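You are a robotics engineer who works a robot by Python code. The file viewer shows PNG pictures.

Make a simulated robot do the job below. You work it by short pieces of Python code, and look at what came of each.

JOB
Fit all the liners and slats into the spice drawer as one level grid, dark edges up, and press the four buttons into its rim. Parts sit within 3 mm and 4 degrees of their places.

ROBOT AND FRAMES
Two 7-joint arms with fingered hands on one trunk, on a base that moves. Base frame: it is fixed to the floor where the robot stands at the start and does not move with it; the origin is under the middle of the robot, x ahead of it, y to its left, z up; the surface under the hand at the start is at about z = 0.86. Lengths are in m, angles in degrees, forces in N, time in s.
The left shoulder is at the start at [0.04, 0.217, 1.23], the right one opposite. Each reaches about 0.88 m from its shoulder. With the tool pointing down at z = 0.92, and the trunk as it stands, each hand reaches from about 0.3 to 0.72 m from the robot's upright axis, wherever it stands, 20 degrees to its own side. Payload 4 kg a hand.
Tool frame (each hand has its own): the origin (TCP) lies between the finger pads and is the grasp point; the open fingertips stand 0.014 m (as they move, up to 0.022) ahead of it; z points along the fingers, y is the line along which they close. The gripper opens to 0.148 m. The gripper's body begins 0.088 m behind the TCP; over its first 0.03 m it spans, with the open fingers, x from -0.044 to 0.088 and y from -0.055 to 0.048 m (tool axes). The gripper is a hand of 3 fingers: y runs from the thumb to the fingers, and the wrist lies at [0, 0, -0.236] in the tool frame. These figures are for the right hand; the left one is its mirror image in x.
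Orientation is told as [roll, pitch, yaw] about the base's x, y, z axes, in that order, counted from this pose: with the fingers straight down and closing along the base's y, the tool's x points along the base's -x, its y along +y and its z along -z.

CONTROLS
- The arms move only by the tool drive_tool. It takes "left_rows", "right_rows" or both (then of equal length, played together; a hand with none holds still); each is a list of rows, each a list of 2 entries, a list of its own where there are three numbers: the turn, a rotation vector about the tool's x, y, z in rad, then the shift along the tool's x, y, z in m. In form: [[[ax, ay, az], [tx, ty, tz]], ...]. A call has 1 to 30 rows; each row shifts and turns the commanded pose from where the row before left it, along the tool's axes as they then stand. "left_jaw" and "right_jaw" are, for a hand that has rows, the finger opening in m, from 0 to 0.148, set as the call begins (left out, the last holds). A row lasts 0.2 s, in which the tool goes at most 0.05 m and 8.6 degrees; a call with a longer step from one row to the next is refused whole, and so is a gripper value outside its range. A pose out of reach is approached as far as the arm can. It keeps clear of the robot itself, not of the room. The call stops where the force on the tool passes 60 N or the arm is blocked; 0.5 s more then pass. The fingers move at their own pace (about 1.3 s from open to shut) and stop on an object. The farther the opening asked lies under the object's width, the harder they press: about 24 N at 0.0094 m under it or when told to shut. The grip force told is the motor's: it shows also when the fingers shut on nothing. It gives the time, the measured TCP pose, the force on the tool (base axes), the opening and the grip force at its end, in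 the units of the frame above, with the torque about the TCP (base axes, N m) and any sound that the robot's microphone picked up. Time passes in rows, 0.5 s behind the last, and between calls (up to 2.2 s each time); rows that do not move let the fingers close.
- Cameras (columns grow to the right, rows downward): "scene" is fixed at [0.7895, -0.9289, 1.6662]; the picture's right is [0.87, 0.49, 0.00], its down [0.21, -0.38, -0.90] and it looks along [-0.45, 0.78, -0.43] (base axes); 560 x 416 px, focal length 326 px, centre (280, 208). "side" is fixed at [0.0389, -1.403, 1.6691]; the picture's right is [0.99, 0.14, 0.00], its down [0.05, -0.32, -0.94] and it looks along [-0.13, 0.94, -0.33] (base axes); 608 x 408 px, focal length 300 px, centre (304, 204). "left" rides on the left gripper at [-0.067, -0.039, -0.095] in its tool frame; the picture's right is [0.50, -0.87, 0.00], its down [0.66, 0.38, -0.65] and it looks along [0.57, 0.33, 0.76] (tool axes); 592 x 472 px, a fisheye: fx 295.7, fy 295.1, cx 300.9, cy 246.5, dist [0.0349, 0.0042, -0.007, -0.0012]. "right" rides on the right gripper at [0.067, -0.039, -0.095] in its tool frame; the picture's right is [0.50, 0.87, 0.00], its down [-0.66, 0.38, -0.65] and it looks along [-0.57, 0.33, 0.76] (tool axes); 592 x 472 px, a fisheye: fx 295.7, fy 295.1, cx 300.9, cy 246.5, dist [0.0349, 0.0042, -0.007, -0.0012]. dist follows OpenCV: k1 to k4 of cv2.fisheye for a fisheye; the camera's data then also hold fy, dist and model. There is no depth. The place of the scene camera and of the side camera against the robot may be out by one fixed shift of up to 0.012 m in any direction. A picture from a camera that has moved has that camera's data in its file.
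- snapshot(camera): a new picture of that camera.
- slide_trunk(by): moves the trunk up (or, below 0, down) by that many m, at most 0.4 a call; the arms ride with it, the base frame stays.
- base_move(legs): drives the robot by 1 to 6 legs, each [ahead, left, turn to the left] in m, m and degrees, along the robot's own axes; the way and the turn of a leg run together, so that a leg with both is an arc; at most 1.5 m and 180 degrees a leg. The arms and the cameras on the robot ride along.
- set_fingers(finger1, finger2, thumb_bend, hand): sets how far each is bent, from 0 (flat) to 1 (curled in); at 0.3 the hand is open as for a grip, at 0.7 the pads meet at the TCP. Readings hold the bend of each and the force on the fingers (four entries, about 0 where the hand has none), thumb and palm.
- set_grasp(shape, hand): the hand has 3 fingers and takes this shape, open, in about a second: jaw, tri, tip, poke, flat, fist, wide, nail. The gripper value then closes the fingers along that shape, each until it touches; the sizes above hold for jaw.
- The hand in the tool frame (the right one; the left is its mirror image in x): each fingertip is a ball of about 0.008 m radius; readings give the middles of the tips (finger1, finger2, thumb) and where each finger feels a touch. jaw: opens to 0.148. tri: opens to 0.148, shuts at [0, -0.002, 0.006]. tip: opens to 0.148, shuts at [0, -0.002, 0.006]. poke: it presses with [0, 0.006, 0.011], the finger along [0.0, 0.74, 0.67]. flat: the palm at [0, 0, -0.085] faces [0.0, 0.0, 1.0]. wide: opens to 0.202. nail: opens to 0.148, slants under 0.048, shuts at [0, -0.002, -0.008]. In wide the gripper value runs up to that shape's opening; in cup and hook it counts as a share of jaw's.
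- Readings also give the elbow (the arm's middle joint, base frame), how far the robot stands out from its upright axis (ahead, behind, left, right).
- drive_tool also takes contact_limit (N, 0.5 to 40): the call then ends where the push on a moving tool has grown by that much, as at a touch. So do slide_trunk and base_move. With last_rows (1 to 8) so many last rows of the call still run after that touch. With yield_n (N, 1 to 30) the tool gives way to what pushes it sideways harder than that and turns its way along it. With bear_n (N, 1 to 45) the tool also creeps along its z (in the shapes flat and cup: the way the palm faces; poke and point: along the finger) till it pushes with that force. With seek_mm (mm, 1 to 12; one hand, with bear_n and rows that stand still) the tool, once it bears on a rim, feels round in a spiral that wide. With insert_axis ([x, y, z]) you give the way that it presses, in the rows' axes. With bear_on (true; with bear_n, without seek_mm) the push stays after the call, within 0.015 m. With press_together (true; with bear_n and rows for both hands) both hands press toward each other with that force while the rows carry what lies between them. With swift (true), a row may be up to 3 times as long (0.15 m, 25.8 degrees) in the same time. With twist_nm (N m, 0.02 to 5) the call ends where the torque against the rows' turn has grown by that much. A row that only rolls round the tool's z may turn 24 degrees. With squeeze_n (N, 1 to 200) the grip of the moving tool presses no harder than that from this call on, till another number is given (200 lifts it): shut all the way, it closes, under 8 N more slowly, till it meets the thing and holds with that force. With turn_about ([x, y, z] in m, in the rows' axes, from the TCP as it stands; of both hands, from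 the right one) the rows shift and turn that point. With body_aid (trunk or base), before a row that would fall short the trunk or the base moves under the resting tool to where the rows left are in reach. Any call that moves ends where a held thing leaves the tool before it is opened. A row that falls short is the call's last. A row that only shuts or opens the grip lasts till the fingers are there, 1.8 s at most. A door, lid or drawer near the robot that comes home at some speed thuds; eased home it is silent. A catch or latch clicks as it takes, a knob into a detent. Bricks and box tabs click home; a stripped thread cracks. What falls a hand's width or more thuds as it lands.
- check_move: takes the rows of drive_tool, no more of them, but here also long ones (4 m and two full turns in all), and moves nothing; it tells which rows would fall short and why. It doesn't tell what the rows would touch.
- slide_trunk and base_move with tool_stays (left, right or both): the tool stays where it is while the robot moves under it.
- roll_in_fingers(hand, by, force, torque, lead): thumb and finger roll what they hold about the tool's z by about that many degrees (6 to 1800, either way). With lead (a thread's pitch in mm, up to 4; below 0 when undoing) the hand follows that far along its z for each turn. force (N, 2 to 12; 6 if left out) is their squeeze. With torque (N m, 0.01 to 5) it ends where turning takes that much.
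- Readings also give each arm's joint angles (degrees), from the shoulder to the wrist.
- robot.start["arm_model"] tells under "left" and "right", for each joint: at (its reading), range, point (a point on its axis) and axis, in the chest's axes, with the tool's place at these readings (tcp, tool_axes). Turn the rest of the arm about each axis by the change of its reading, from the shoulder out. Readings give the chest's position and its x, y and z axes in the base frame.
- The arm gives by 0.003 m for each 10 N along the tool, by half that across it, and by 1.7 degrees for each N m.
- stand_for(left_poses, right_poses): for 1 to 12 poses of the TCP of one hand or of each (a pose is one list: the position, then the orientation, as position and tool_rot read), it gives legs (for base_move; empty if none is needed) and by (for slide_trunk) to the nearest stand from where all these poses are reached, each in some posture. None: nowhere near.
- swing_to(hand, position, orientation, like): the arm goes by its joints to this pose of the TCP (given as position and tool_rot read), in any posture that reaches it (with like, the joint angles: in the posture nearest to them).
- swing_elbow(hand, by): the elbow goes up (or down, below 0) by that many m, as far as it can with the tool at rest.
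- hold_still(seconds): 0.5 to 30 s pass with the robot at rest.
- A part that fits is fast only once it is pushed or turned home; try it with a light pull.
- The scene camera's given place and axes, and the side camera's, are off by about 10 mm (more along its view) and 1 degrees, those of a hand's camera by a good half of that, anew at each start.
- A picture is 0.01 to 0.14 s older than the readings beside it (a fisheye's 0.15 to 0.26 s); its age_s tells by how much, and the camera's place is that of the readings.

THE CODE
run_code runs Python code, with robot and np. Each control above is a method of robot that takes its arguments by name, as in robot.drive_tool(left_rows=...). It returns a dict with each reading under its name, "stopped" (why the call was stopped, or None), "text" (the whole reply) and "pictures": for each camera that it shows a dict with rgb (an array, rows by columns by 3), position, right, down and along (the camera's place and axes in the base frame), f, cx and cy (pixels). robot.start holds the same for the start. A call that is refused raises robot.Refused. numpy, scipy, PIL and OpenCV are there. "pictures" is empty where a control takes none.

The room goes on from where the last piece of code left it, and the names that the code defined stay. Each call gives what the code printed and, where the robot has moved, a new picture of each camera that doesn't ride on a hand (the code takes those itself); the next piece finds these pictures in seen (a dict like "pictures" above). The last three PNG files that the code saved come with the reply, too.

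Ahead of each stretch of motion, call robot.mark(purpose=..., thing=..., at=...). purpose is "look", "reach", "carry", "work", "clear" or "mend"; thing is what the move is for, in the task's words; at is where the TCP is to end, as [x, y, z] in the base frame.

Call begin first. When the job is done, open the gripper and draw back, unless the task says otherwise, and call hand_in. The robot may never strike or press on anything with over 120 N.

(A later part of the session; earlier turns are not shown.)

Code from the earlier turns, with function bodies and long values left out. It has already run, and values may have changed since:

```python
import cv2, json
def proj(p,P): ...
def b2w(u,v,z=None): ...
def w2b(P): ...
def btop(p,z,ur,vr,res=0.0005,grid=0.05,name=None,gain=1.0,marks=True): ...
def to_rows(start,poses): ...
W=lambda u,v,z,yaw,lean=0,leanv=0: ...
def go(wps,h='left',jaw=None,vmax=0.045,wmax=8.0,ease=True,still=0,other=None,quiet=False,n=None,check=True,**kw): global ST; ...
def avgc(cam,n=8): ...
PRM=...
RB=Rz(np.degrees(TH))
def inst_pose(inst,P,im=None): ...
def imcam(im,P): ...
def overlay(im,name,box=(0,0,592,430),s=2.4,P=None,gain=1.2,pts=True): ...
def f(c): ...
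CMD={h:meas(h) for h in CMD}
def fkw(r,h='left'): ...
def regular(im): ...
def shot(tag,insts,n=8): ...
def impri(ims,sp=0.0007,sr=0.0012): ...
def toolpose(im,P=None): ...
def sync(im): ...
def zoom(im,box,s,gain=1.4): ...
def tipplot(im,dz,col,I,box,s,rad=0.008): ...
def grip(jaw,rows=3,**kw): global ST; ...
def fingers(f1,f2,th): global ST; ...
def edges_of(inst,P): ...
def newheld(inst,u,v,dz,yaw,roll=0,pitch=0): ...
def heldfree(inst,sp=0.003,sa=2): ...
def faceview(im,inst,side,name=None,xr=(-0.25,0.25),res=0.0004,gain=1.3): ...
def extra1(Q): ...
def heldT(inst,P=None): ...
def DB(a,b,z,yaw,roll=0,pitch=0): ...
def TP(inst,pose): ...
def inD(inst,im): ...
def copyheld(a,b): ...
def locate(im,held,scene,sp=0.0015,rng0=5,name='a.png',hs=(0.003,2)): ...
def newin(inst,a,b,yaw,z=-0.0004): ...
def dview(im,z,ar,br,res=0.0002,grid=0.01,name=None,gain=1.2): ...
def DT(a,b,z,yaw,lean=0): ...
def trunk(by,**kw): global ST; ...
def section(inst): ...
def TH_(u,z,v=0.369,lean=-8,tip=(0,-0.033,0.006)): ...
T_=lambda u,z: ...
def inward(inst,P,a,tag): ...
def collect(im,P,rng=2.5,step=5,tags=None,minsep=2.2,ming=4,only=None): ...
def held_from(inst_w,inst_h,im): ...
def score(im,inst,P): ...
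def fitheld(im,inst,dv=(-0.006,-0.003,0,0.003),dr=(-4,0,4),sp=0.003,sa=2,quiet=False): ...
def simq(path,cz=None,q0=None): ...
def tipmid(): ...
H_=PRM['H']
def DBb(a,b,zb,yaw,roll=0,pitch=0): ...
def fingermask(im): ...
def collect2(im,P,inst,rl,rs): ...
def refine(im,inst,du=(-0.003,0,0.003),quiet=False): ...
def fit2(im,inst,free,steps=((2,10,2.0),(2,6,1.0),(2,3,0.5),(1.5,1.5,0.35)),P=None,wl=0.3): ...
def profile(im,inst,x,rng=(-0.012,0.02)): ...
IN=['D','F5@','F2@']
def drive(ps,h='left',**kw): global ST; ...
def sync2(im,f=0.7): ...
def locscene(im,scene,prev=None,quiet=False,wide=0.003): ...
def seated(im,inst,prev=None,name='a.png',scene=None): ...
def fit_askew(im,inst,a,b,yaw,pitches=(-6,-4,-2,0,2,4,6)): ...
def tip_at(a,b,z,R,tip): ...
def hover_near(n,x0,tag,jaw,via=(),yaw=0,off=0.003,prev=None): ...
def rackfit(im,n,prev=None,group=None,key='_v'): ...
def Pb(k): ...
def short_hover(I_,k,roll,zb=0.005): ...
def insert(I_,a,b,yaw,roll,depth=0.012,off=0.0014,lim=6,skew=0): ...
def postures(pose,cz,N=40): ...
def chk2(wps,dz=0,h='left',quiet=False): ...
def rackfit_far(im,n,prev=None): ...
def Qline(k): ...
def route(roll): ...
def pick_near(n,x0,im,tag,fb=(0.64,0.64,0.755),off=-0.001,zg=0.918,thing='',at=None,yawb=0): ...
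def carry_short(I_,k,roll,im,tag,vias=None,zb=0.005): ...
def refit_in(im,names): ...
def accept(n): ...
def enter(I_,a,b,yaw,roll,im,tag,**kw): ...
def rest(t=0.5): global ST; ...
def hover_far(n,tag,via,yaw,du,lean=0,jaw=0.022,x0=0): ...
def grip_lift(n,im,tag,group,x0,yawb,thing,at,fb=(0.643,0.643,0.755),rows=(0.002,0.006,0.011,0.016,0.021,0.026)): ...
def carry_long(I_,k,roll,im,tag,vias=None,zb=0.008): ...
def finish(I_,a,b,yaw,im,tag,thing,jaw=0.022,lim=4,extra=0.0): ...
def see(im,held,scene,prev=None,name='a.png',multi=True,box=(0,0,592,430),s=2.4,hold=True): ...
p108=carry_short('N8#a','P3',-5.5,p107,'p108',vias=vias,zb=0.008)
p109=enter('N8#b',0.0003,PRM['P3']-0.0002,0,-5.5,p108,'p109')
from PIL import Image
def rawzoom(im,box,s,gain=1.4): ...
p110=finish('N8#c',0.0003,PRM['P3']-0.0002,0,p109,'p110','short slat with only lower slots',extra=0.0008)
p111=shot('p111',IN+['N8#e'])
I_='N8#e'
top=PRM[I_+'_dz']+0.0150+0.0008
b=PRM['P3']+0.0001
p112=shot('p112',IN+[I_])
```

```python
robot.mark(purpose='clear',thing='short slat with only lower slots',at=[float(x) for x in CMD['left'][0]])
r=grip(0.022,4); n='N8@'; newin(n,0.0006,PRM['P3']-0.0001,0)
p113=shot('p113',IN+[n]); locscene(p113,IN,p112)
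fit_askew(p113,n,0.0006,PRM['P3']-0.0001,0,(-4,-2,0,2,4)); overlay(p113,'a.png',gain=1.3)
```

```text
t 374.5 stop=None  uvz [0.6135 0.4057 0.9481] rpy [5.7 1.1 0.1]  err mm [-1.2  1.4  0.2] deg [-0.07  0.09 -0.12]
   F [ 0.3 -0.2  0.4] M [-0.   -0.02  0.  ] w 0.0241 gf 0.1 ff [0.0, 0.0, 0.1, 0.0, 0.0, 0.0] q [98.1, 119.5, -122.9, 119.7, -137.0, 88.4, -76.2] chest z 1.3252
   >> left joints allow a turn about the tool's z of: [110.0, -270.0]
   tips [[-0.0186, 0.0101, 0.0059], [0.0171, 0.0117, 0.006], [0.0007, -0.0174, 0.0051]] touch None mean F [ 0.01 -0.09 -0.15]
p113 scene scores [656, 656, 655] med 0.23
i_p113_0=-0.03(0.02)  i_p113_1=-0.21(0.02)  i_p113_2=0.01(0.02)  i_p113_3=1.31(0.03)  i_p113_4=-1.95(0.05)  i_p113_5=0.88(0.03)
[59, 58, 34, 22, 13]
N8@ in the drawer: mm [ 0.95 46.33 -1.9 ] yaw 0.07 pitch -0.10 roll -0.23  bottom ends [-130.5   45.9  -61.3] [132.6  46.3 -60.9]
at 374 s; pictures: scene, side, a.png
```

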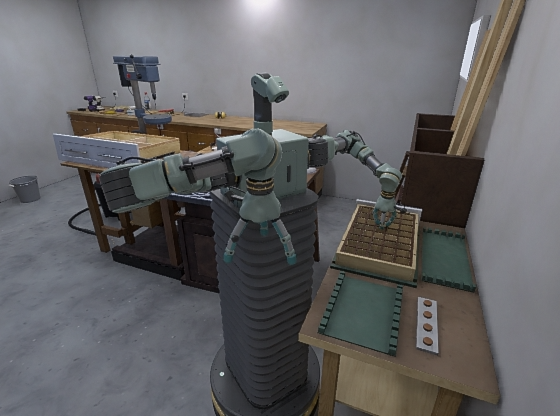

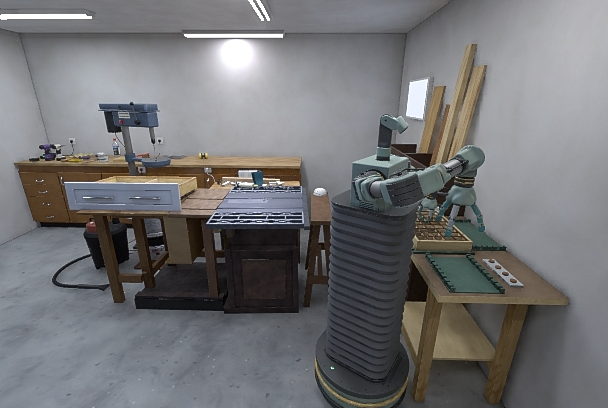

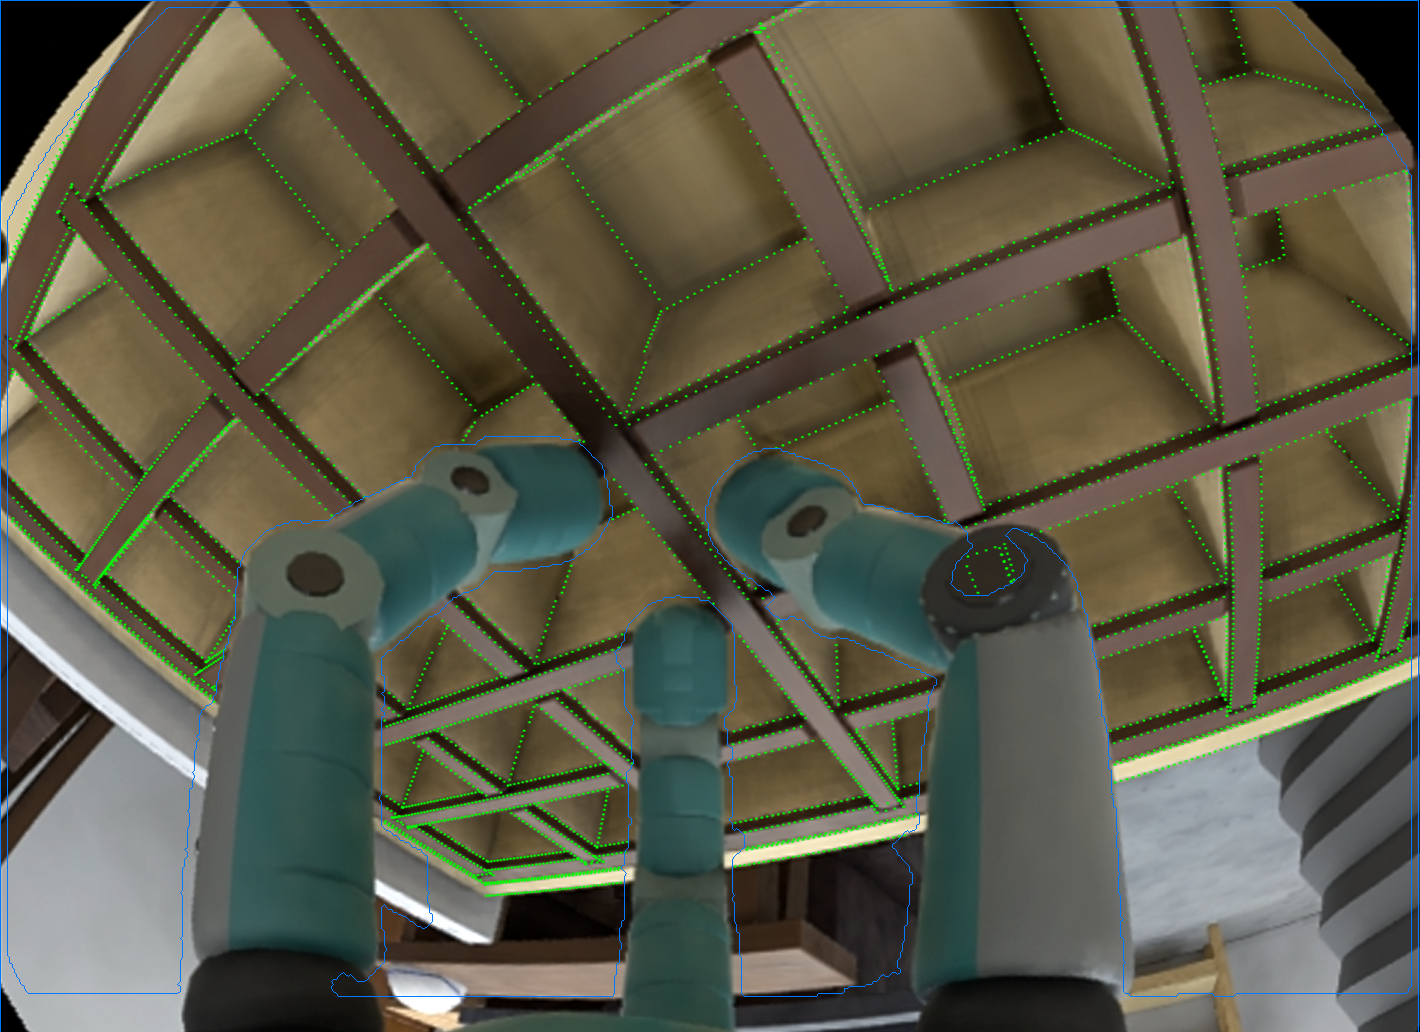

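```python
accept('N8@'); sync2(p113,0.4)
ALL={k:v for k,v in globals().items() if isinstance(v,dict) and 'tag' in v and k==v['tag']}
print(list(ALL))
```

```text
sync by [-0.2 -0.   0.4] [-0.05 -0.05 -0.03]
['p31', 'p32', 'p33', 'p34', 'p35', 'p36', 'p37', 'p38', 'p39', 'p40', 'p41', 'p42', 'p43', 'p44', 'p45', 'p46', 'p47', 'p48', 'p49', 'p50', 'p51', 'p52', 'p53', 'p54', 'p55', 'p56', 'p57', 'p58', 'p59', 'p60', 'p61', 'p62', 'p63', 'p64', 'p65', 'p66', 'p67', 'p68', 'p69', 'p70', 'p71', 'p72', 'p73', 'p74', 'p75', 'p76', 'p77', 'p78', 'p79', 'p80', 'p81', 'p82', 'p83', 'p84', 'p85', 'p86', 'p87', 'p88', 'p89', 'p90', 'p91', 'p92', 'p93', 'p94', 'p95', 'p96', 'p97', 'p98', 'p99', 'p100', 'p101', 'p102', 'p103', 'p104', 'p105', 'p106', 'p107', 'p108', 'p109', 'p110', 'p111', 'p112', 'p113']
at 374 s; pictures: none, as the robot has not moved
```

```python
oD,RD=inst_pose('D',PRM)
def Dp(a,b,z=0): 
    o,R=inst_pose('D',PRM); return o+R@np.array([a,b,z])
def visible(im,P,m=10):
    c=imcam(im,PRM); uv=proj(c,P)
    if not(m<uv[0]<592-m and m<uv[1]<472-m): return False
    if np.hypot(uv[0]-300.9,uv[1]-246.5)>352: return False
    return True
print(p108['mask'].shape,p108['mask'].dtype,p108['mask'][150,300],p108['mask'][400,280])
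rows=[]
CAND={}
for sa in(1,-1):
  for sb in (1,-1):
    P=Dp(sa*0.1455,sb*0.145); L=[]
    for t,im in ALL.items():
        if 'i_%s_0'%t not in PRM or not visible(im,P): continue
        c=imcam(im,PRM); uv=proj(c,P); 
        if not im['mask'][int(uv[1]),int(uv[0])]==p108['mask'][150,300]: continue
        d=P-c['position']; dist=np.linalg.norm(d); L.append((dist/np.sqrt(abs(d[2])/dist),t))
    L.sort(); CAND[sa,sb]=L; print(sa,sb,[(t,round(s,2)) for s,t in L[:14]])
    tiles=[]
    for s,t in L[:7]:
        I=dview(ALL[t],0,(sa*0.1455-0.015,sa*0.1455+0.015),(sb*0.145-0.015,sb*0.145+0.015),res=0.00015); cv2.putText(I,t,(100,190),0,0.5,(0,255,0),1); tiles.append(I[:200,:200])
    while len(tiles)<7: tiles.append(np.zeros((200,200,3),np.uint8))
    rows.append(np.hstack(tiles))
Image.fromarray(np.vstack(rows)).save('b.png')
```

```text
(472, 592) bool False True
1 1 [('p108', np.float64(0.28)), ('p109', np.float64(0.29)), ('p87', np.float64(0.34)), ('p54', np.float64(0.35)), ('p86', np.float64(0.36)), ('p60', np.float64(0.45)), ('p61', np.float64(0.46)), ('p62', np.float64(0.49)), ('p50', np.float64(0.49)), ('p51', np.float64(0.52))]
1 -1 [('p72', np.float64(0.21)), ('p71', np.float64(0.21)), ('p70', np.float64(0.22)), ('p42', np.float64(0.26)), ('p41', np.float64(0.27)), ('p40', np.float64(0.29)), ('p60', np.float64(0.31)), ('p89', np.float64(0.34)), ('p90', np.float64(0.35)), ('p88', np.float64(0.35)), ('p102', np.float64(0.39)), ('p101', np.float64(0.39)), ('p104', np.float64(0.4)), ('p103', np.float64(0.41))]
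-1 1 [('p51', np.float64(0.18)), ('p50', np.float64(0.2)), ('p49', np.float64(0.23)), ('p48', np.float64(0.24)), ('p78', np.float64(0.25)), ('p79', np.float64(0.25)), ('p47', np.float64(0.25)), ('p46', np.float64(0.26)), ('p103', np.float64(0.29)), ('p60', np.float64(0.39)), ('p61', np.float64(0.39)), ('p62', np.float64(0.41)), ('p54', np.float64(0.46)), ('p55', np.float64(0.47))]
-1 -1 [('p84', np.float64(0.25)), ('p83', np.float64(0.26)), ('p55', np.float64(0.34)), ('p54', np.float64(0.35)), ('p56', np.float64(0.36)), ('p70', np.float64(0.36)), ('p71', np.float64(0.37)), ('p35', np.float64(0.37)), ('p72', np.float64(0.38)), ('p78', np.float64(0.39)), ('p73', np.float64(0.39)), ('p75', np.float64(0.4)), ('p74', np.float64(0.4)), ('p79', np.float64(0.41))]
at 374 s; pictures: b.png
```

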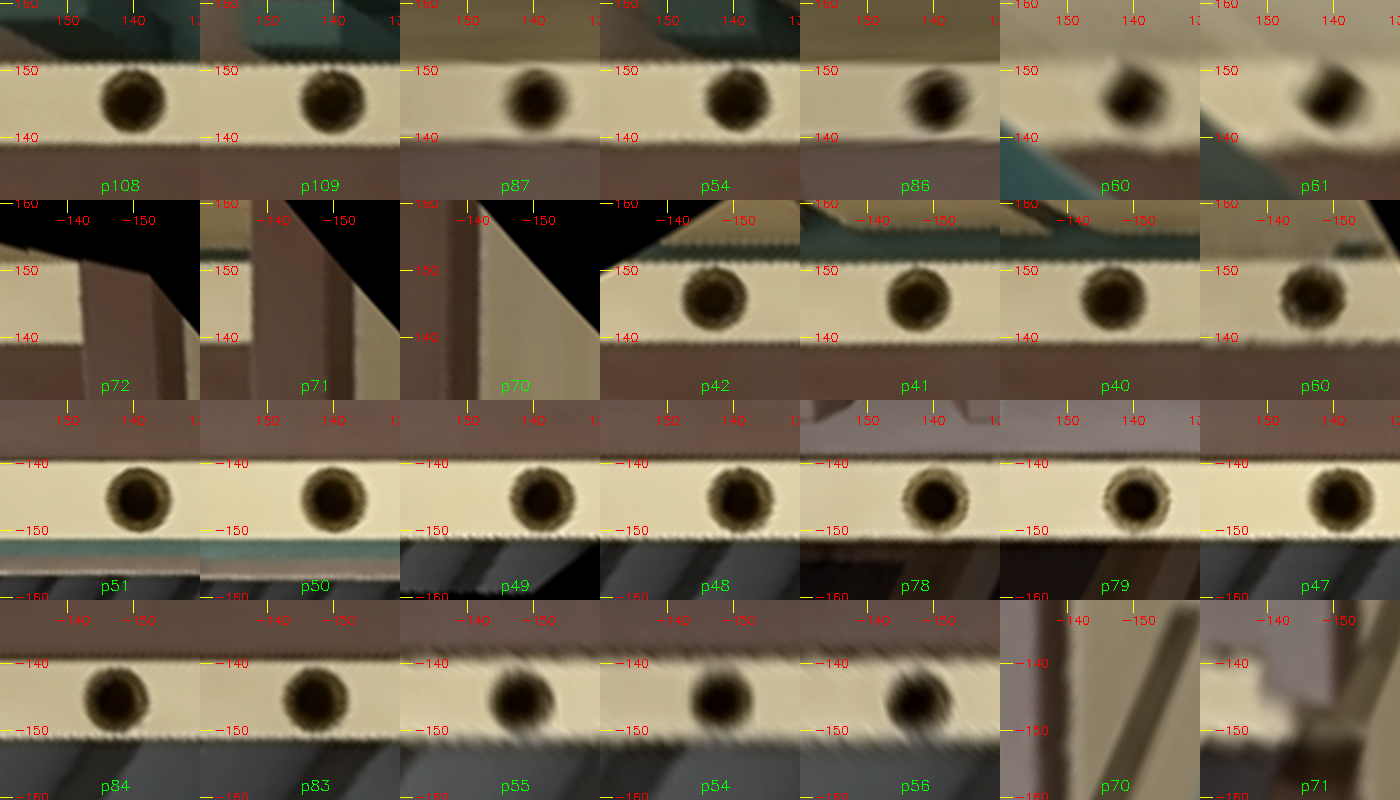

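```python
HOLES={'FL':(0.1454,0.1399),'FR':(0.1456,-0.1474),'NL':(-0.1454,0.1397),'NR':(-0.1454,-0.1475)}
L=[]
for t,im in ALL.items():
    if 'i_%s_0'%t not in PRM: continue
    c=imcam(im,PRM); ok=[]
    for v in (0.005,-0.053,-0.11,-0.168):
        P=b2w(0.82,v,0.876); uv=proj(c,P)
        if visible(im,P) and not im['mask'][int(uv[1]),int(uv[0])]: ok.append(round(float(np.linalg.norm(P-c['position'])),2))
        else: ok.append(None)
    if any(ok): L.append((t,ok)); print(t,ok,np.round(w2b(c['position']),2))
```

```text
p31 [None, None, None, 0.7] [0.51 0.44 1.06]
p32 [None, None, None, 0.7] [0.52 0.44 1.05]
p36 [None, None, None, 0.78] [0.55 0.54 1.05]
p47 [None, None, None, 0.89] [0.53 0.64 1.09]
p48 [None, None, None, 0.88] [0.53 0.64 1.08]
p49 [None, None, 0.82, 0.87] [0.53 0.63 1.07]
p69 [None, 0.33, None, None] [ 0.68 -0.25  1.1 ]
p78 [0.53, 0.58, 0.63, 0.68] [0.59 0.43 1.09]
p79 [None, None, None, 0.66] [0.6  0.43 1.07]
p83 [0.49, 0.53, 0.57, None] [0.55 0.35 1.09]
p84 [0.47, 0.52, None, None] [0.55 0.34 1.08]
p85 [0.46, 0.5, None, None] [0.55 0.33 1.05]
p88 [0.49, 0.54, 0.59, 0.65] [0.73 0.43 1.1 ]
p89 [0.47, 0.53, 0.58, 0.63] [0.74 0.43 1.07]
p90 [0.46, 0.52, 0.57, 0.63] [0.74 0.43 1.05]
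p97 [None, None, 0.32, None] [ 0.68 -0.29  1.09]
p103 [0.52, 0.57, 0.62, 0.67] [0.62 0.43 1.1 ]
p104 [0.51, 0.56, 0.61, 0.66] [0.63 0.43 1.08]
p105 [0.49, 0.54, 0.6, 0.65] [0.63 0.43 1.05]
at 374 s; pictures: none, as the robot has not moved
```

```python
def viewat(im,P,fov=0.2,n=600,up=(0,0,1),gain=1.3,cam=None):
    """a pinhole view centred on P, upright"""
    c=cam or imcam(im,PRM); d=P-c['position']; D_=np.linalg.norm(d); d=d/D_
    rt=np.cross(d,up); rt/=np.linalg.norm(rt); dn=np.cross(d,rt)
    xs=(np.arange(n)-n/2+0.5)/n*fov; X,Y=np.meshgrid(xs,xs)
    PP=P+X[...,None]*rt+Y[...,None]*dn; uv=proj(c,PP).astype(np.float32)
    I=cv2.remap(np.asarray(c['rgb'],np.float32),uv[...,0],uv[...,1],cv2.INTER_CUBIC)
    return np.ascontiguousarray(np.clip(I*gain,0,255).astype(np.uint8))
tiles=[]
for t in ['p97','p69','p53','p88','p103','p83']:
    I=viewat(ALL[t],b2w(0.82,-0.08 if t not in('p97','p69','p53') else -0.11,0.876),0.2 if t in('p97','p69','p53') else 0.14,500); cv2.putText(I,t,(10,20),0,0.6,(0,255,0),1); tiles.append(I)
Image.fromarray(np.vstack([np.hstack(tiles[:3]),np.hstack(tiles[3:])])).save('b.png')
sc=avgc('scene'); 
I=viewat(None,b2w(0.82,-0.08,0.876),0.26,800,cam=sc,gain=1.1); sd_=avgc('side'); J=viewat(None,b2w(0.82,-0.08,0.876),0.26,800,cam=sd_,gain=1.1)
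Image.fromarray(np.hstack([I,J])).save('c.png')
```

```text
at 374 s; pictures: b.png, c.png
```

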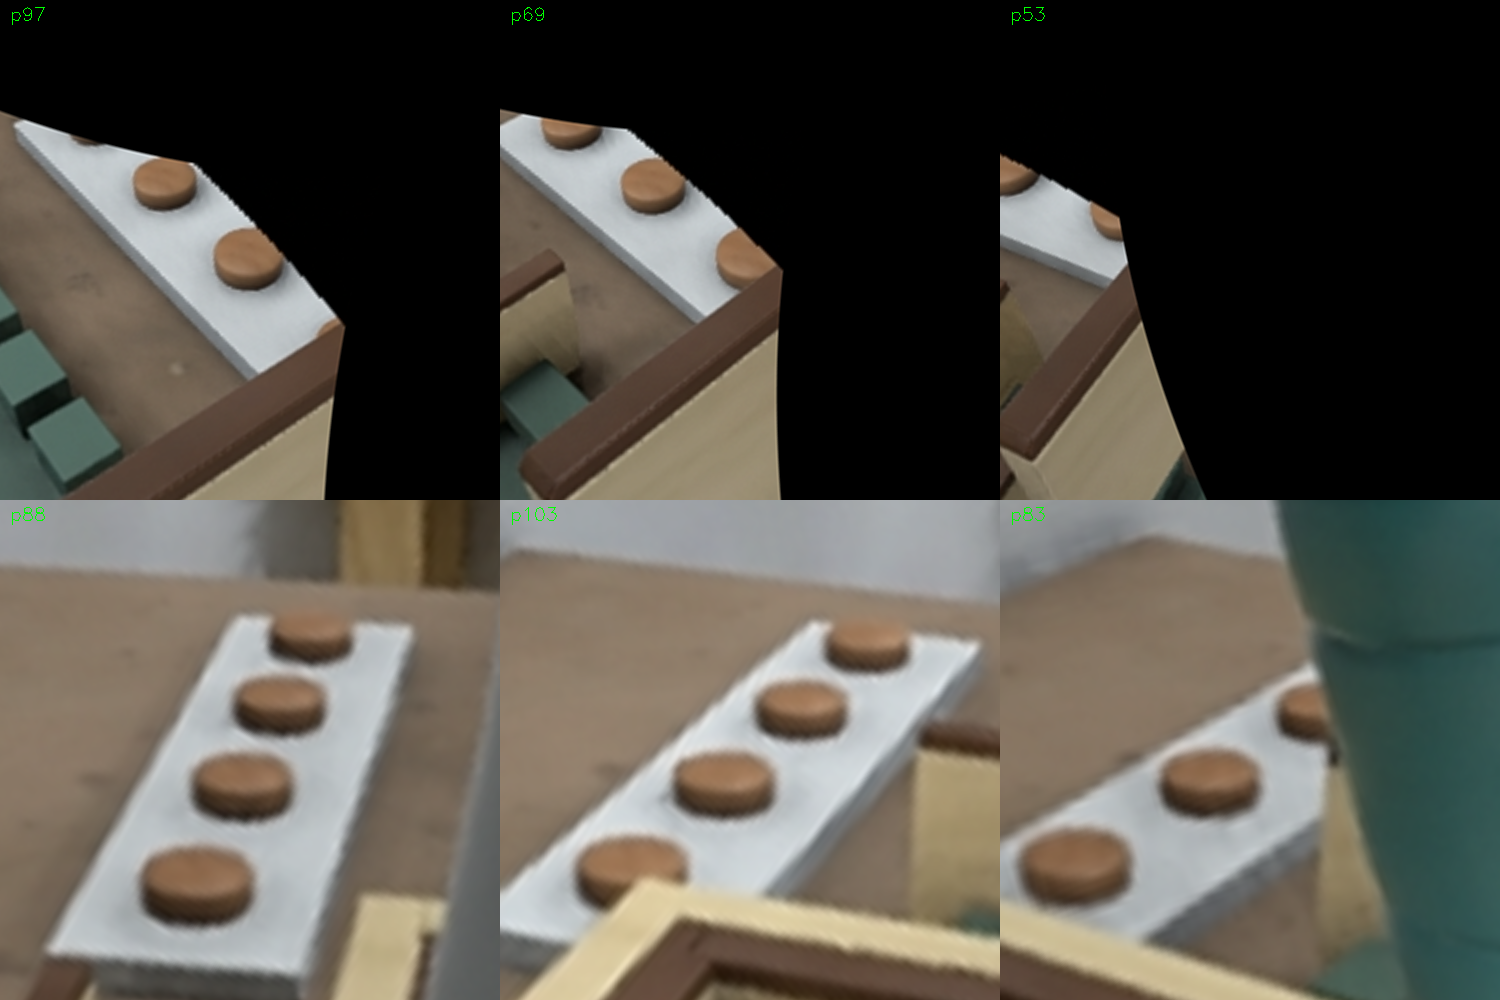

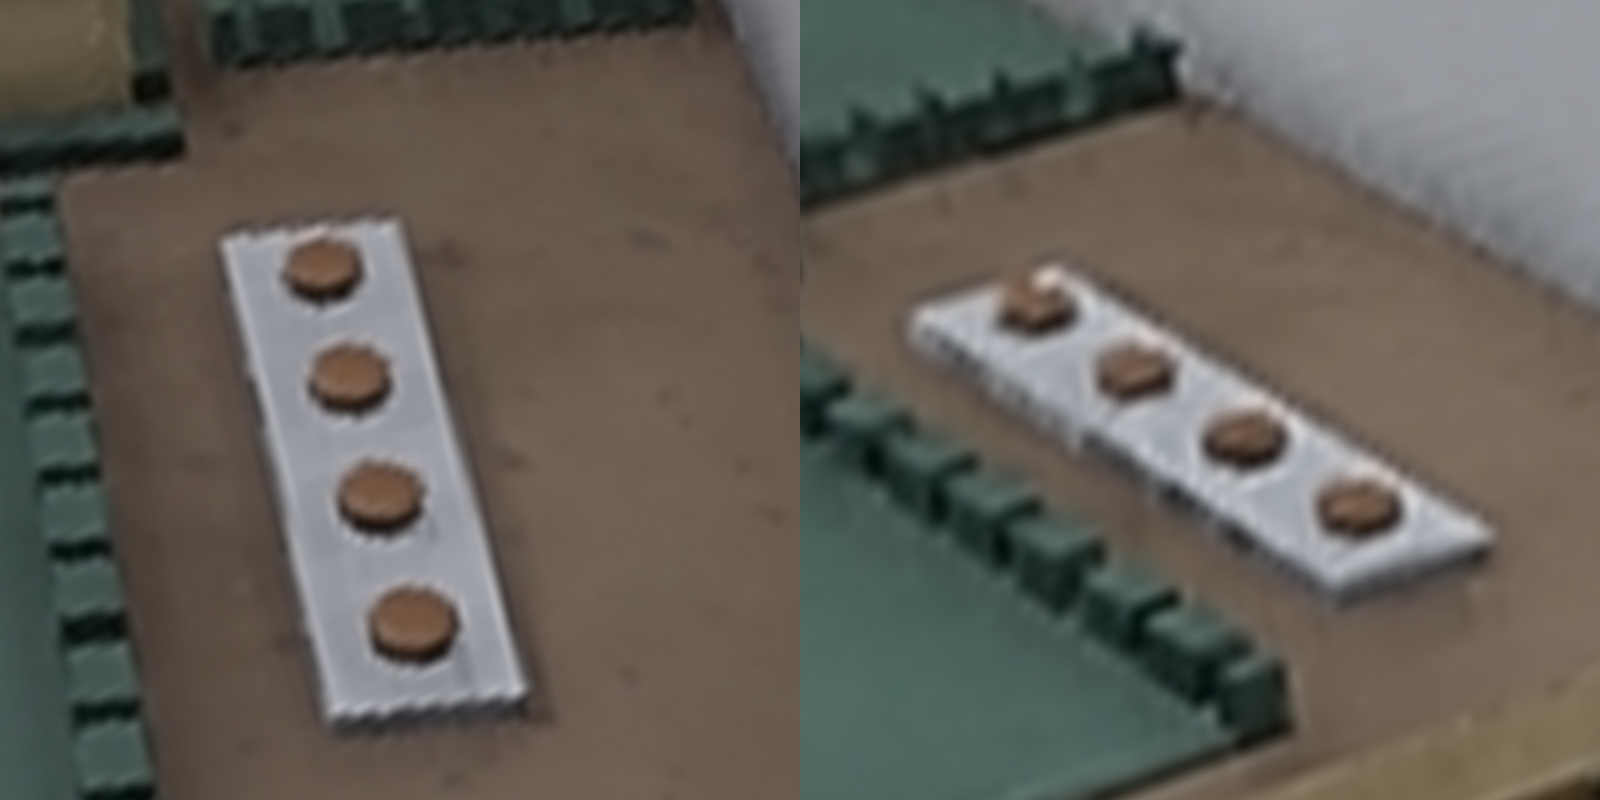

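```python
from scipy.optimize import least_squares
from scipy.ndimage import map_coordinates
def cyl_sil(c,ctr,r,h,axis=np.array([0,0,1.]),n=36,ch=0.0008):
    """outline points (3D) of a disc whose top middle is ctr"""
    ax=axis/np.linalg.norm(axis); d=c['position']-ctr; e1=d-ax*(d@ax); e1/=np.linalg.norm(e1); e2=np.cross(ax,e1)
    th=np.radians(np.linspace(-80,80,n//2))
    near=ctr-ax*(h-0.3*ch)+(r-0.3*ch)*(np.cos(th)[:,None]*e1+np.sin(th)[:,None]*e2)
    far=ctr-ax*0.3*ch+(r-0.3*ch)*(-np.cos(th)[:,None]*e1+np.sin(th)[:,None]*e2)
    side=np.array([ctr-ax*h*f+s*r*e2 for s in(-1,1) for f in(0.3,0.7)])
    P=np.vstack([near,far,side]); 
    Nn=np.vstack([np.cos(th)[:,None]*e1+np.sin(th)[:,None]*e2,-np.cos(th)[:,None]*e1+np.sin(th)[:,None]*e2,[s*e2 for s in(-1,1) for f in(0,1)]])
    T=np.cross(ax,Nn); T[-4:]=ax
    uv=proj(c,P); t=proj(c,P+1e-4*T)-uv; t/=np.linalg.norm(t,axis=1)[:,None]; nn=np.c_[t[:,1],-t[:,0]]
    cen=proj(c,ctr-ax*h/2); nn*=np.sign(((uv-cen)*nn).sum(1))[:,None]
    return uv,nn
def edge_white(im,uv,nn,rng=3):
    """where brown (inside) turns to white (outside) along the normals"""
    B=np.asarray(im['rgb'],float)[...,2]; Rr=np.asarray(im['rgb'],float)[...,0]; s=np.arange(-rng-2,rng+2.01,0.25); out=[]
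    for p,n_ in zip(uv,nn):
        X=p+s[:,None]*n_
        if X.min()<2 or X[:,0].max()>589 or X[:,1].max()>469 or np.hypot(*(p-[300.9,246.5]))>356 or im['mask'][int(p[1]),int(p[0])]: out.append(np.nan); continue
        b=map_coordinates(B,[X[:,1],X[:,0]],order=3,prefilter=False); rr=map_coordinates(Rr,[X[:,1],X[:,0]],order=1)
        g=np.gradient(b); k=8+np.argmax(g[8:-8]); 
        if b[min(k+7,len(b)-1)]<0.9*rr[min(k+7,len(b)-1)] or b[min(k+7,len(b)-1)]-b[k-7]<30 or k in(8,len(b)-9): out.append(np.nan); continue
        out.append(s[k]+0.25*(g[k-1]-g[k+1])/(2*(g[k-1]-2*g[k]+g[k+1])))
    return np.array(out)
# first guess by triangulation of blob middles
def blobs(im,z=0.874):
    c=imcam(im,PRM); out=[]
    I=btop(c,z,(0.76,0.88),(-0.22,0.06),0.0005,grid=0); return I
Image.fromarray(np.vstack([btop(imcam(ALL[t],PRM),0.876,(0.77,0.87),(-0.22,0.06),0.0004,grid=0.02,marks=False) for t in ['p97','p69','p88','p103']])).save('b.png')
```

```text
at 374 s; pictures: b.png
```

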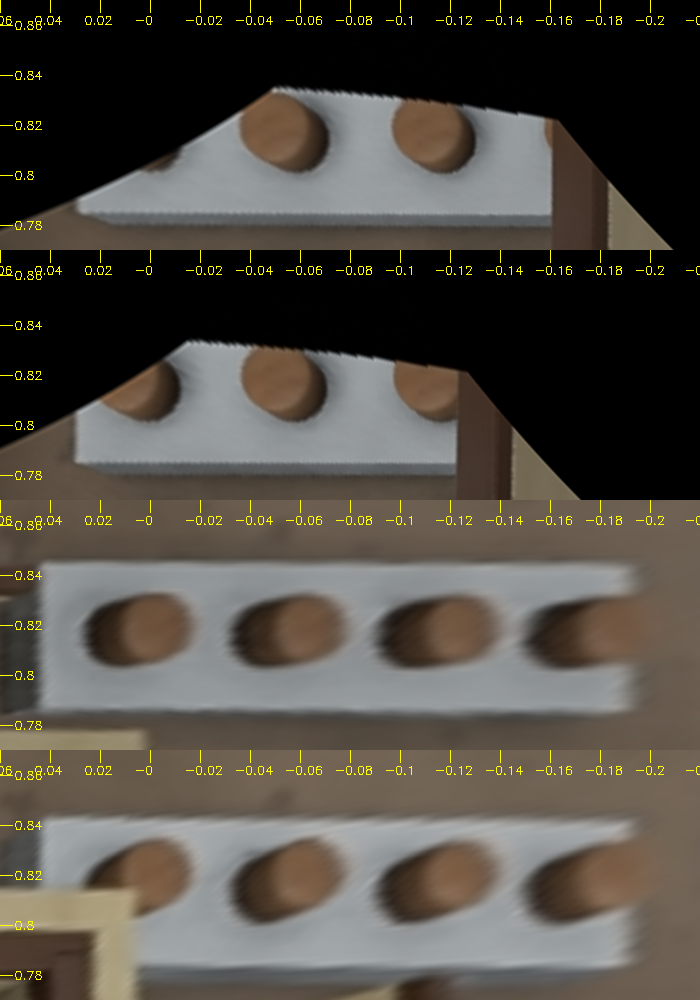

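```python
tags=['p97','p69','p88','p89','p90','p103','p104','p83','p84','p78']
x=np.array([0.8165,0.004,0.8165,-0.056,0.8165,-0.116,0.8165,-0.176,0.879,0.014,0.008])
cams={t:imcam(ALL[t],PRM) for t in tags}
for it,rng in enumerate((4,3,2,2,1.5)):
    obs=[]
    for t in tags:
        for j in range(4):
            uv,nn=cyl_sil(cams[t],b2w(x[2*j],x[2*j+1],x[8]),x[9],x[10])
            if uv.min()<-100: continue
            uvc=np.clip(uv,0,[591,471]); d=edge_white(ALL[t],uvc,nn,rng); ok=np.isfinite(d)&(np.abs(uvc-uv).max(1)<1e-6)
            if ok.sum()>=8: obs.append((t,j,ok,uv+np.nan_to_num(d)[:,None]*nn,nn))
    def res(y):
        out=[]
        for t,j,ok,q,nn in obs:
            uv,_=cyl_sil(cams[t],b2w(y[2*j],y[2*j+1],y[8]),y[9],y[10]); out.append((((uv-q)*nn).sum(1)-y[11])[ok])
        return np.concatenate(out+[[y[11]*3]])
    s=least_squares(res,np.r_[x,0],loss='soft_l1',f_scale=0.3,x_scale=np.r_[np.full(11,1e-3),1]); x=s.x[:11]
    print(np.round(s.x[:11]*1e3,1),round(s.x[11],2),np.median(np.abs(s.fun)),len(s.fun))
print([(t,j,int(ok.sum())) for t,j,ok,q,nn in obs])
BT={j:np.array([x[2*j],x[2*j+1]]) for j in range(4)}; BZ,BR,BH=x[8:11]
# holder
Image.fromarray(np.vstack([btop(imcam(ALL[t],PRM),BZ-BH,(0.77,0.87),(-0.22,0.06),0.0004,grid=0.02,marks=False) for t in ['p97','p69','p88','p103']])).save('b.png')
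```

```text
[ 817.6    5.6  817.2  -54.   817.  -113.8  816.8 -174.1  880.7   13.8    9.1] 0.14 0.1197209894016596 924
[ 817.5    5.6  817.1  -54.   816.9 -113.8  816.7 -174.1  880.8   13.8    9.2] 0.15 0.11056007339770679 918
[ 817.5    5.6  817.1  -54.   816.9 -113.8  816.7 -174.1  880.8   13.8    9.2] 0.16 0.11072880388062098 922
[ 817.5    5.6  817.1  -54.   816.9 -113.8  816.7 -174.1  880.8   13.8    9.2] 0.16 0.11149524332120106 926
[ 817.5    5.6  817.1  -54.   816.9 -113.8  816.7 -174.1  880.8   13.8    9.2] 0.16 0.11033294369923766 924
[('p97', 1, 22), ('p97', 2, 21), ('p69', 0, 16), ('p69', 1, 23), ('p69', 2, 12), ('p88', 0, 40), ('p88', 1, 40), ('p88', 2, 40), ('p88', 3, 19), ('p89', 0, 40), ('p89', 1, 40), ('p89', 2, 35), ('p89', 3, 16), ('p90', 0, 40), ('p90', 1, 36), ('p90', 2, 26), ('p90', 3, 12), ('p103', 0, 27), ('p103', 1, 40), ('p103', 2, 40), ('p103', 3, 23), ('p104', 0, 23), ('p104', 1, 40), ('p104', 2, 40), ('p104', 3, 18), ('p83', 0, 32), ('p83', 1, 22), ('p84', 0, 26), ('p78', 0, 14), ('p78', 1, 39), ('p78', 2, 39), ('p78', 3, 22)]
at 374 s; pictures: b.png
```

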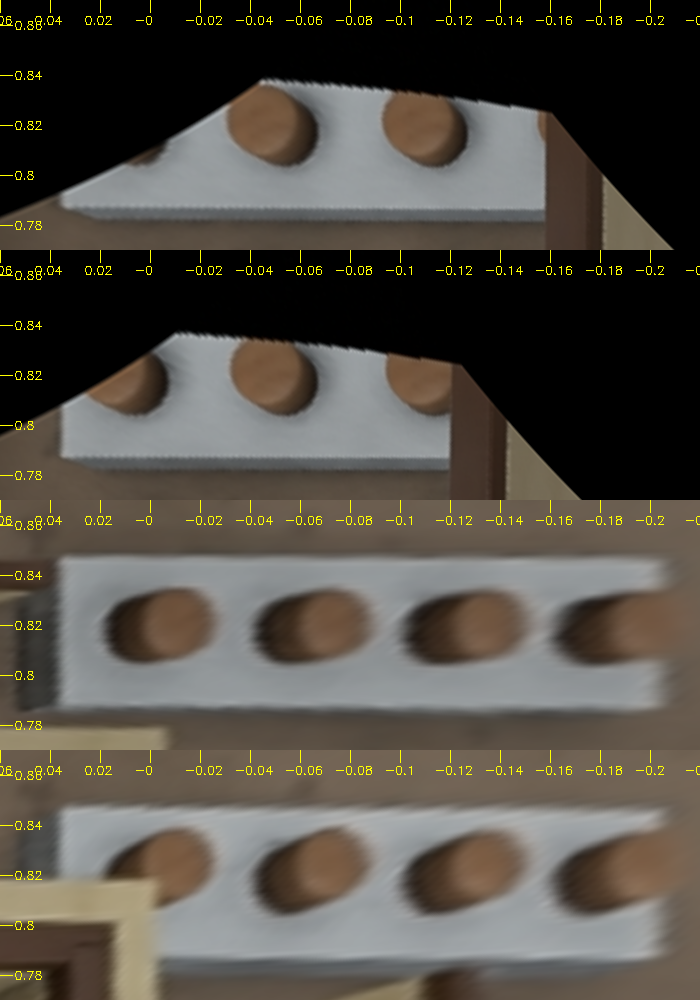

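```python
p0,R_=CMD['left']; print(w2b(p0))
YB=60
def HP(h,z,yaw=YB): return DT(*HOLES[h],z,yaw)
def BP(j,z,yaw=YB): return W(BT[j][0],BT[j][1],z,yaw)
for j,h in((0,'FL'),(1,'NL'),(2,'FR'),(3,'NR')):
    print('==',j,h)
    wps=[(p0+[0,0,0.03],R_),W(0.72,0.2,0.985,30),BP(j,0.93),BP(j,0.872),BP(j,0.93),W(0.76,0.1,0.98,YB),HP(h,0.03),HP(h,0.0)]
    rows=to_rows(CMD['left'],wps); print(robot.check_move(left_rows=rows)['text'][:900])
```

```text
[0.6145 0.4043 0.9483]
== 0 FL
every row is in reach
left fingertips at the last pose, as now bent (base frame): [[0.69, 0.615, 0.926], [0.676, 0.583, 0.926], [0.71, 0.587, 0.927]]
== 1 NL
every row is in reach
left fingertips at the last pose, as now bent (base frame): [[0.401, 0.581, 0.927], [0.388, 0.549, 0.927], [0.421, 0.553, 0.928]]
== 2 FR
every row is in reach
left fingertips at the last pose, as now bent (base frame): [[0.724, 0.33, 0.926], [0.71, 0.298, 0.926], [0.743, 0.302, 0.927]]
== 3 NR
left hand would fall short: row 7, 8 (row 7: joint 4 at its end (1 is at the shoulder); short by 0.121 m and 0.0 degrees; the last pose is in reach with the trunk moved by -0.4 m; with body_aid the robot looks for a place from which the rows are in reach)
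left fingertips at the last pose, as now bent (base frame): [[0.435, 0.296, 0.927], [0.421, 0.264, 0.927], [0.455, 0.268, 0.928]]
at 374 s; pictures: scene, side
```

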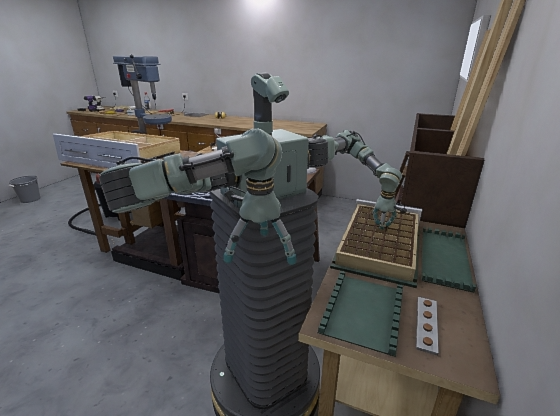

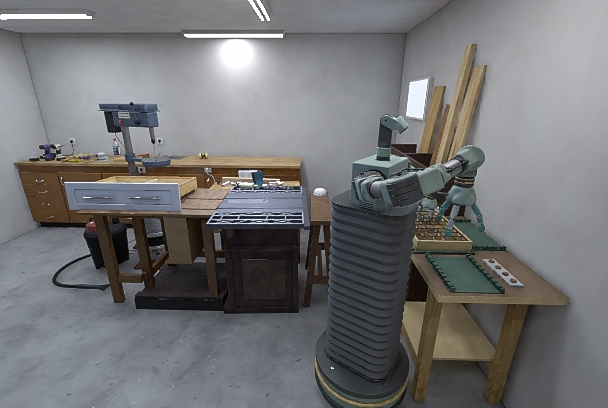

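```python
robot.mark(purpose='reach',thing='first button',at=[float(x) for x in BP(0,0.868)[0]])
r=go([(p0+b2w(0.004,-0.008,0.022),R_),W(0.70,0.25,0.985,25),W(0.80,0.06,0.975,55),BP(0,0.93)])
r=robot.set_grasp(shape='nail',hand='left'); ST=r; print(r['text'])
```

```text
t 377.4 stop=None  uvz [0.816  0.0089 0.9297] rpy [-0.   0.1 60.1]  err mm [-1.5  3.4 -0.3] deg [-0.09  0.05  0.1 ]
   F [-0.4 -0.1  0.5] M [-0.03 -0.02  0.01] w 0.0236 gf 0.0 ff [0.0, 0.1, 0.0, 0.0, 0.1, 0.0] q [87.6, 49.3, -114.9, 84.5, -109.7, 74.2, 18.7] chest z 1.3161
   >> left joints allow a turn about the tool's z of: [190.0, -160.0]
time_s: 378.3
left_position: [0.8089, 0.1068, 0.9301]
left_tool_rot: [0.1, 0.1, 67.0]
left_force: [-0.2, 0.1, 0.3]
left_torque: [-0.01, -0.06, 0.0]
left_grip_width: 0.1401
left_gripper_force: 0.0
left_shape: nail
left_bend: [0.31, 0.31, 0.32]
left_finger forces: [0.0, 0.1, 0.1, 0.0, 0.1, 0.1]
left_fingertips: [[-0.0697, 0.0404, 0.0079], [0.0687, 0.0399, 0.0062], [0.0004, -0.0808, 0.0069]]
left_joint angles: [87.6, 49.3, -114.9, 84.4, -109.6, 74.3, 18.6]
left_elbow: [0.665, 0.3163, 1.2968]
right_position: [0.4303, -0.3686, 1.2505]
right_tool_rot: [0.0, 0.2, -33.2]
right_force: [1.5, 0.2, -0.2]
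right_torque: [0.0, 0.01, -0.03]
right_grip_width: 0.1479
right_gripper_force: 0.1
right_shape: jaw
right_bend: [0.3, 0.3, 0.3]
right_finger forces: [0.0, 0.0, 0.1, 0.0, 0.0, 0.1]
right_fingertips: [[0.0704, 0.0405, 0.0059], [-0.0713, 0.041, 0.0061], [0.0004, -0.0822, 0.0058]]
right_joint angles: [112.6, 50.7, -85.6, 116.7, -113.1, 128.5, 119.2]
right_elbow: [0.2056, -0.5223, 1.4182]
trunk travel left (down, up): [-0.486, 0.019]
robot x, y, heading: [0.1814, 0.0274, -27.1]
stands out: [0.614, 0.276, 0.552, 0.546]
chest position: [0.1863, 0.0232, 1.3161]
chest axes: [[0.8903, -0.4554, -0.0043], [0.4554, 0.8903, -0.0003], [0.0039, -0.0017, 1.0]]
at 378 s; pictures: scene, side
```

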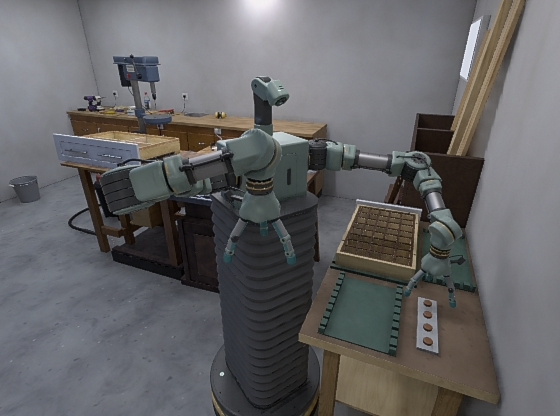

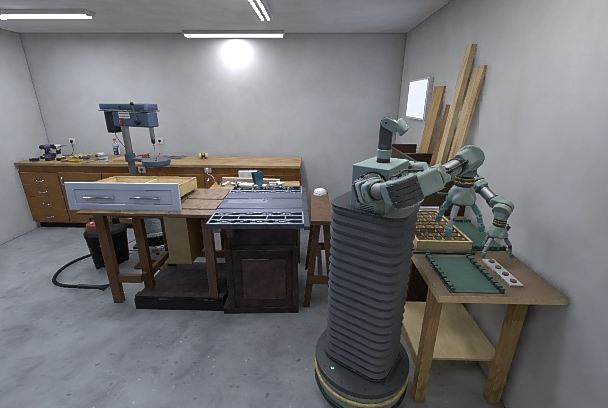

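```python
r=go([BP(0,0.908)],jaw=0.038,n=5,still=1); print(r['left_bend'],r['left_fingertips'])
p114=shot('p114',IN); locscene(p114,IN); overlay(p114,'a.png',gain=1.3); print(w2b(toolpose(p114)[0]))
```

```text
t 381.0 stop=None  uvz [0.8169 0.0088 0.9072] rpy [ 0.1  0.1 60.1]  err mm [-0.7  3.2 -0.8] deg [-0.04  0.14  0.1 ]
   F [-0.2 -0.2  0.5] M [-0.01  0.   -0.02] w 0.037 gf 0.1 ff [0.0, 0.0, 0.0, 0.0, 0.1, 0.0] q [84.7, 48.4, -114.5, 82.2, -109.7, 72.0, 18.6] chest z 1.3161
   >> left joints allow a turn about the tool's z of: [190.0, -160.0]
[0.65, 0.65, 0.53] [[-0.0224, 0.0134, -0.0081], [0.0233, 0.0122, -0.0079], [-0.0005, -0.0271, -0.0079]]
p114 scene scores [79, 79] med 0.09
i_p114_0=0.05(0.20)  i_p114_1=-0.05(0.11)  i_p114_2=0.04(0.11)  i_p114_3=-0.53(1.26)  i_p114_4=-0.28(0.67)  i_p114_5=2.49(0.95)
[0.8167 0.0089 0.9096]
at 381 s; pictures: scene, side, a.png
```

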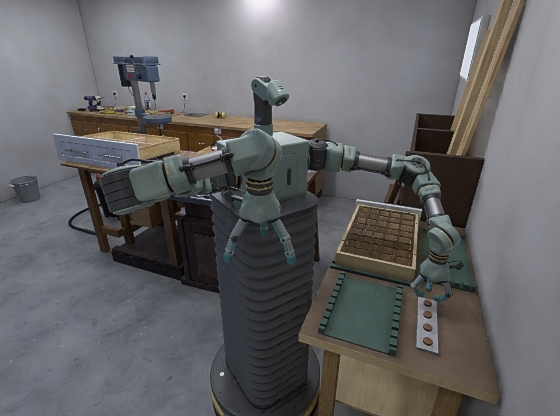

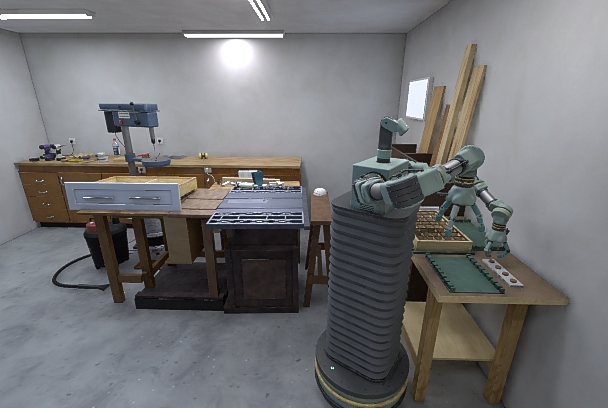

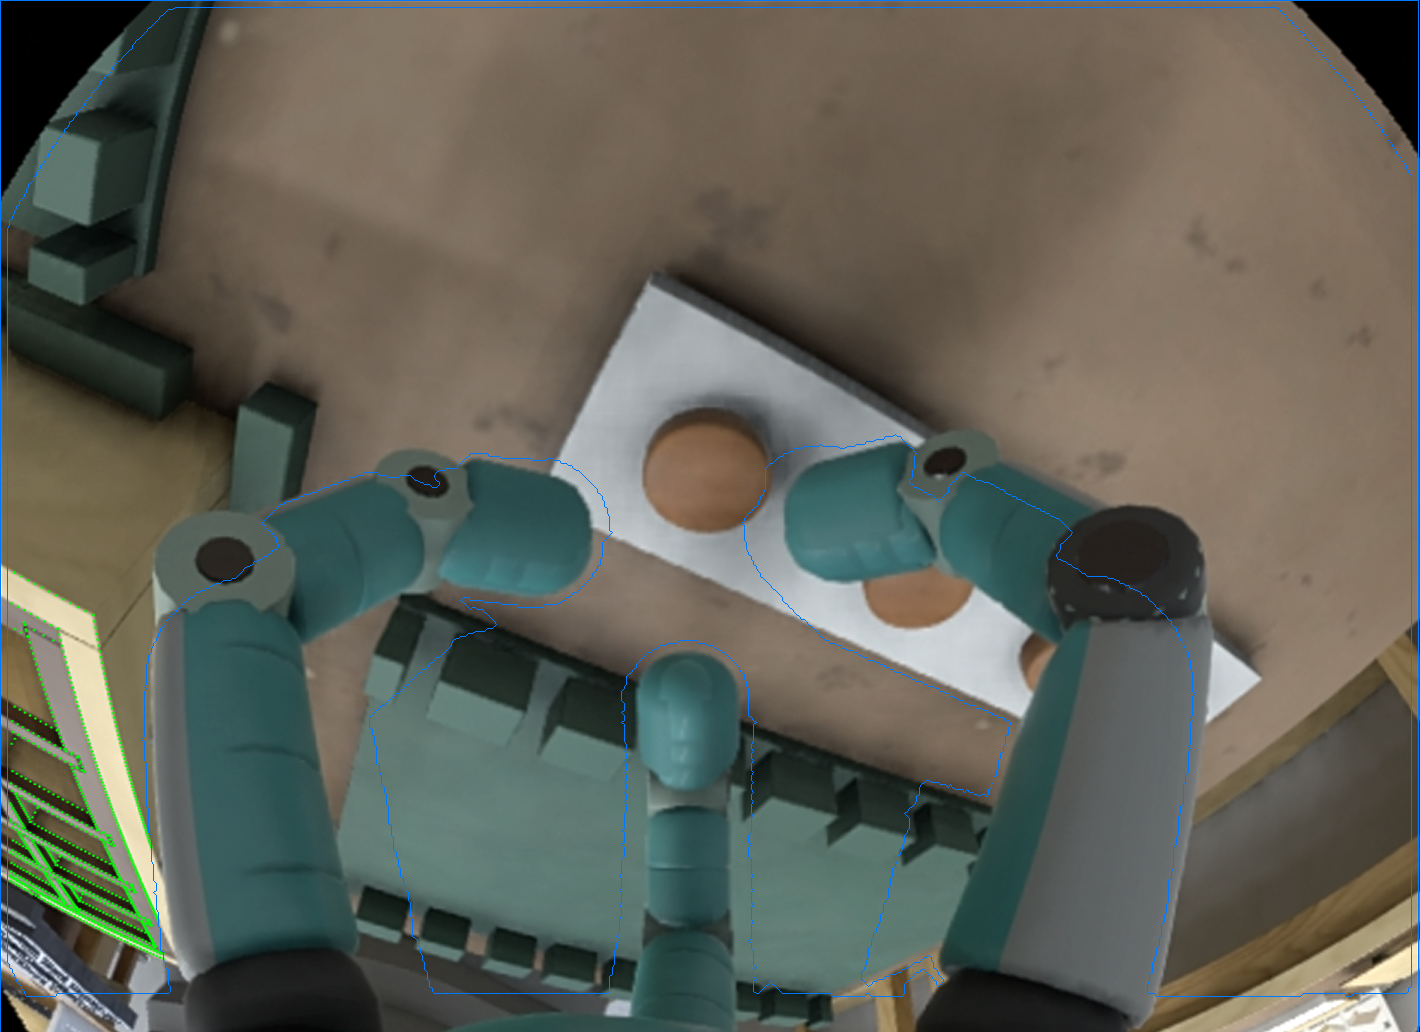

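```python
HZ=BZ-BH
def teal(im):
    A=np.asarray(im['rgb'],float); m=(A[...,1]>A[...,0]*1.25)&(A[...,2]>A[...,0]*1.25)
    return cv2.dilate(m.astype(np.uint8),np.ones((5,5),np.uint8))>0
def edges_along(im,uv,nn,rng,ch,sign=1,minstep=20,bad=None):
    """sub-pixel place of the strongest rise (sign 1) or fall of a channel mix along the normals"""
    A=np.asarray(im['rgb'],float)@np.array(ch,float); s=np.arange(-rng-2,rng+2.01,0.25); out=[]
    for p,n_ in zip(uv,nn):
        X=p+s[:,None]*n_
        if X.min()<2 or X[:,0].max()>589 or X[:,1].max()>469 or np.hypot(*(p-[300.9,246.5]))>345 or (bad is not None and bad[X[:,1].astype(int),X[:,0].astype(int)].any()): out.append(np.nan); continue
        b=sign*map_coordinates(A,[X[:,1],X[:,0]],order=3,prefilter=False); g=np.gradient(b); k=8+np.argmax(g[8:-8])
        if b[k+7]-b[k-7]<minstep or k in(8,len(b)-9): out.append(np.nan); continue
        out.append(s[k]+0.25*(g[k-1]-g[k+1])/(2*(g[k-1]-2*g[k]+g[k+1])))
    return np.array(out)
HC=(BT[0]+BT[3])/2; HD=(BT[0]-BT[3])/np.linalg.norm(BT[0]-BT[3]); HN=np.array([HD[1],-HD[0]])
def holder_edges(c):
    P=[];N=[]
    for s in(-1,1):
        for t in np.linspace(-0.115,0.115,60): P.append(HC+HD*t+HN*0.030*s); N.append(HN*s)
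        for t in np.linspace(-0.026,0.026,14): P.append(HC+HD*0.120*s+HN*t); N.append(HD*s)
    P3=np.array([b2w(*p,HZ) for p in P]); N3=np.array([b2w(*n,0) for n in N]); T3=np.cross([0,0,1],N3)
    uv=proj(c,P3); t=proj(c,P3+1e-4*T3)-uv; t/=np.linalg.norm(t,axis=1)[:,None]+1e-12; nn=np.c_[t[:,1],-t[:,0]]; nn*=np.sign(((proj(c,P3+1e-4*N3)-uv)*nn).sum(1))[:,None]
    return uv,nn
def locholder(im,js,name='a.png'):
    ks=['i_%s_%d'%(im['tag'],i) for i in range(6)]; bad=teal(im); y=np.array([PRM.get(k,0.) for k in ks])
    def model(y):
        P=dict(PRM); P.update(zip(ks,y)); c=imcam(im,P); return [holder_edges(c)]+[cyl_sil(c,b2w(*BT[j],BZ),BR,BH) for j in js]
    for rng in(8,5,3,2,1.5):
        M=model(y); obs=[]
        for i,(uv,nn) in enumerate(M):
            d=edges_along(im,uv,nn,rng,(0,0,1),-1 if i==0 else 1,30,bad); obs.append((np.isfinite(d),uv+np.nan_to_num(d)[:,None]*nn,nn))
        def res(y): return np.concatenate([(((uv-q)*nn).sum(1))[ok]/0.3 for (uv,_),(ok,q,nn) in zip(model(y),obs)]+[y[:3]/0.002,y[3:]/0.004])
        s=least_squares(res,y,loss='cauchy',f_scale=rng,x_scale=1e-3); y=s.x
    PRM.update(zip(ks,map(float,y))); print('n',[int(o[0].sum()) for o in obs],'med px %.2f'%(0.3*np.median(np.abs(s.fun))),np.round(np.degrees(y[:3]),2),np.round(RB.T@y[3:]*1e3,1),'TCP',w2b(toolpose(im)[0]))
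    I=rawzoom(im,(150,80,550,330),3.4,1.2)
    for (uv,nn),(ok,q,_) in zip(model(y),obs):
        for p,o in zip(uv,ok): cv2.circle(I,(int((p[0]-150+0.5)*3.4),int((p[1]-80+0.5)*3.4)),1,(0,255,0) if o else (255,0,0),-1)
    Image.fromarray(I).save(name)
locholder(p114,[0,1,2,3])
```

```text
n [81, 31, 17, 8, 4] med px 0.16 [ 0.21  0.09 -0.07] [-0.5  0.3  2.9] TCP [0.8167 0.0094 0.9101]
at 381 s; pictures: a.png
```

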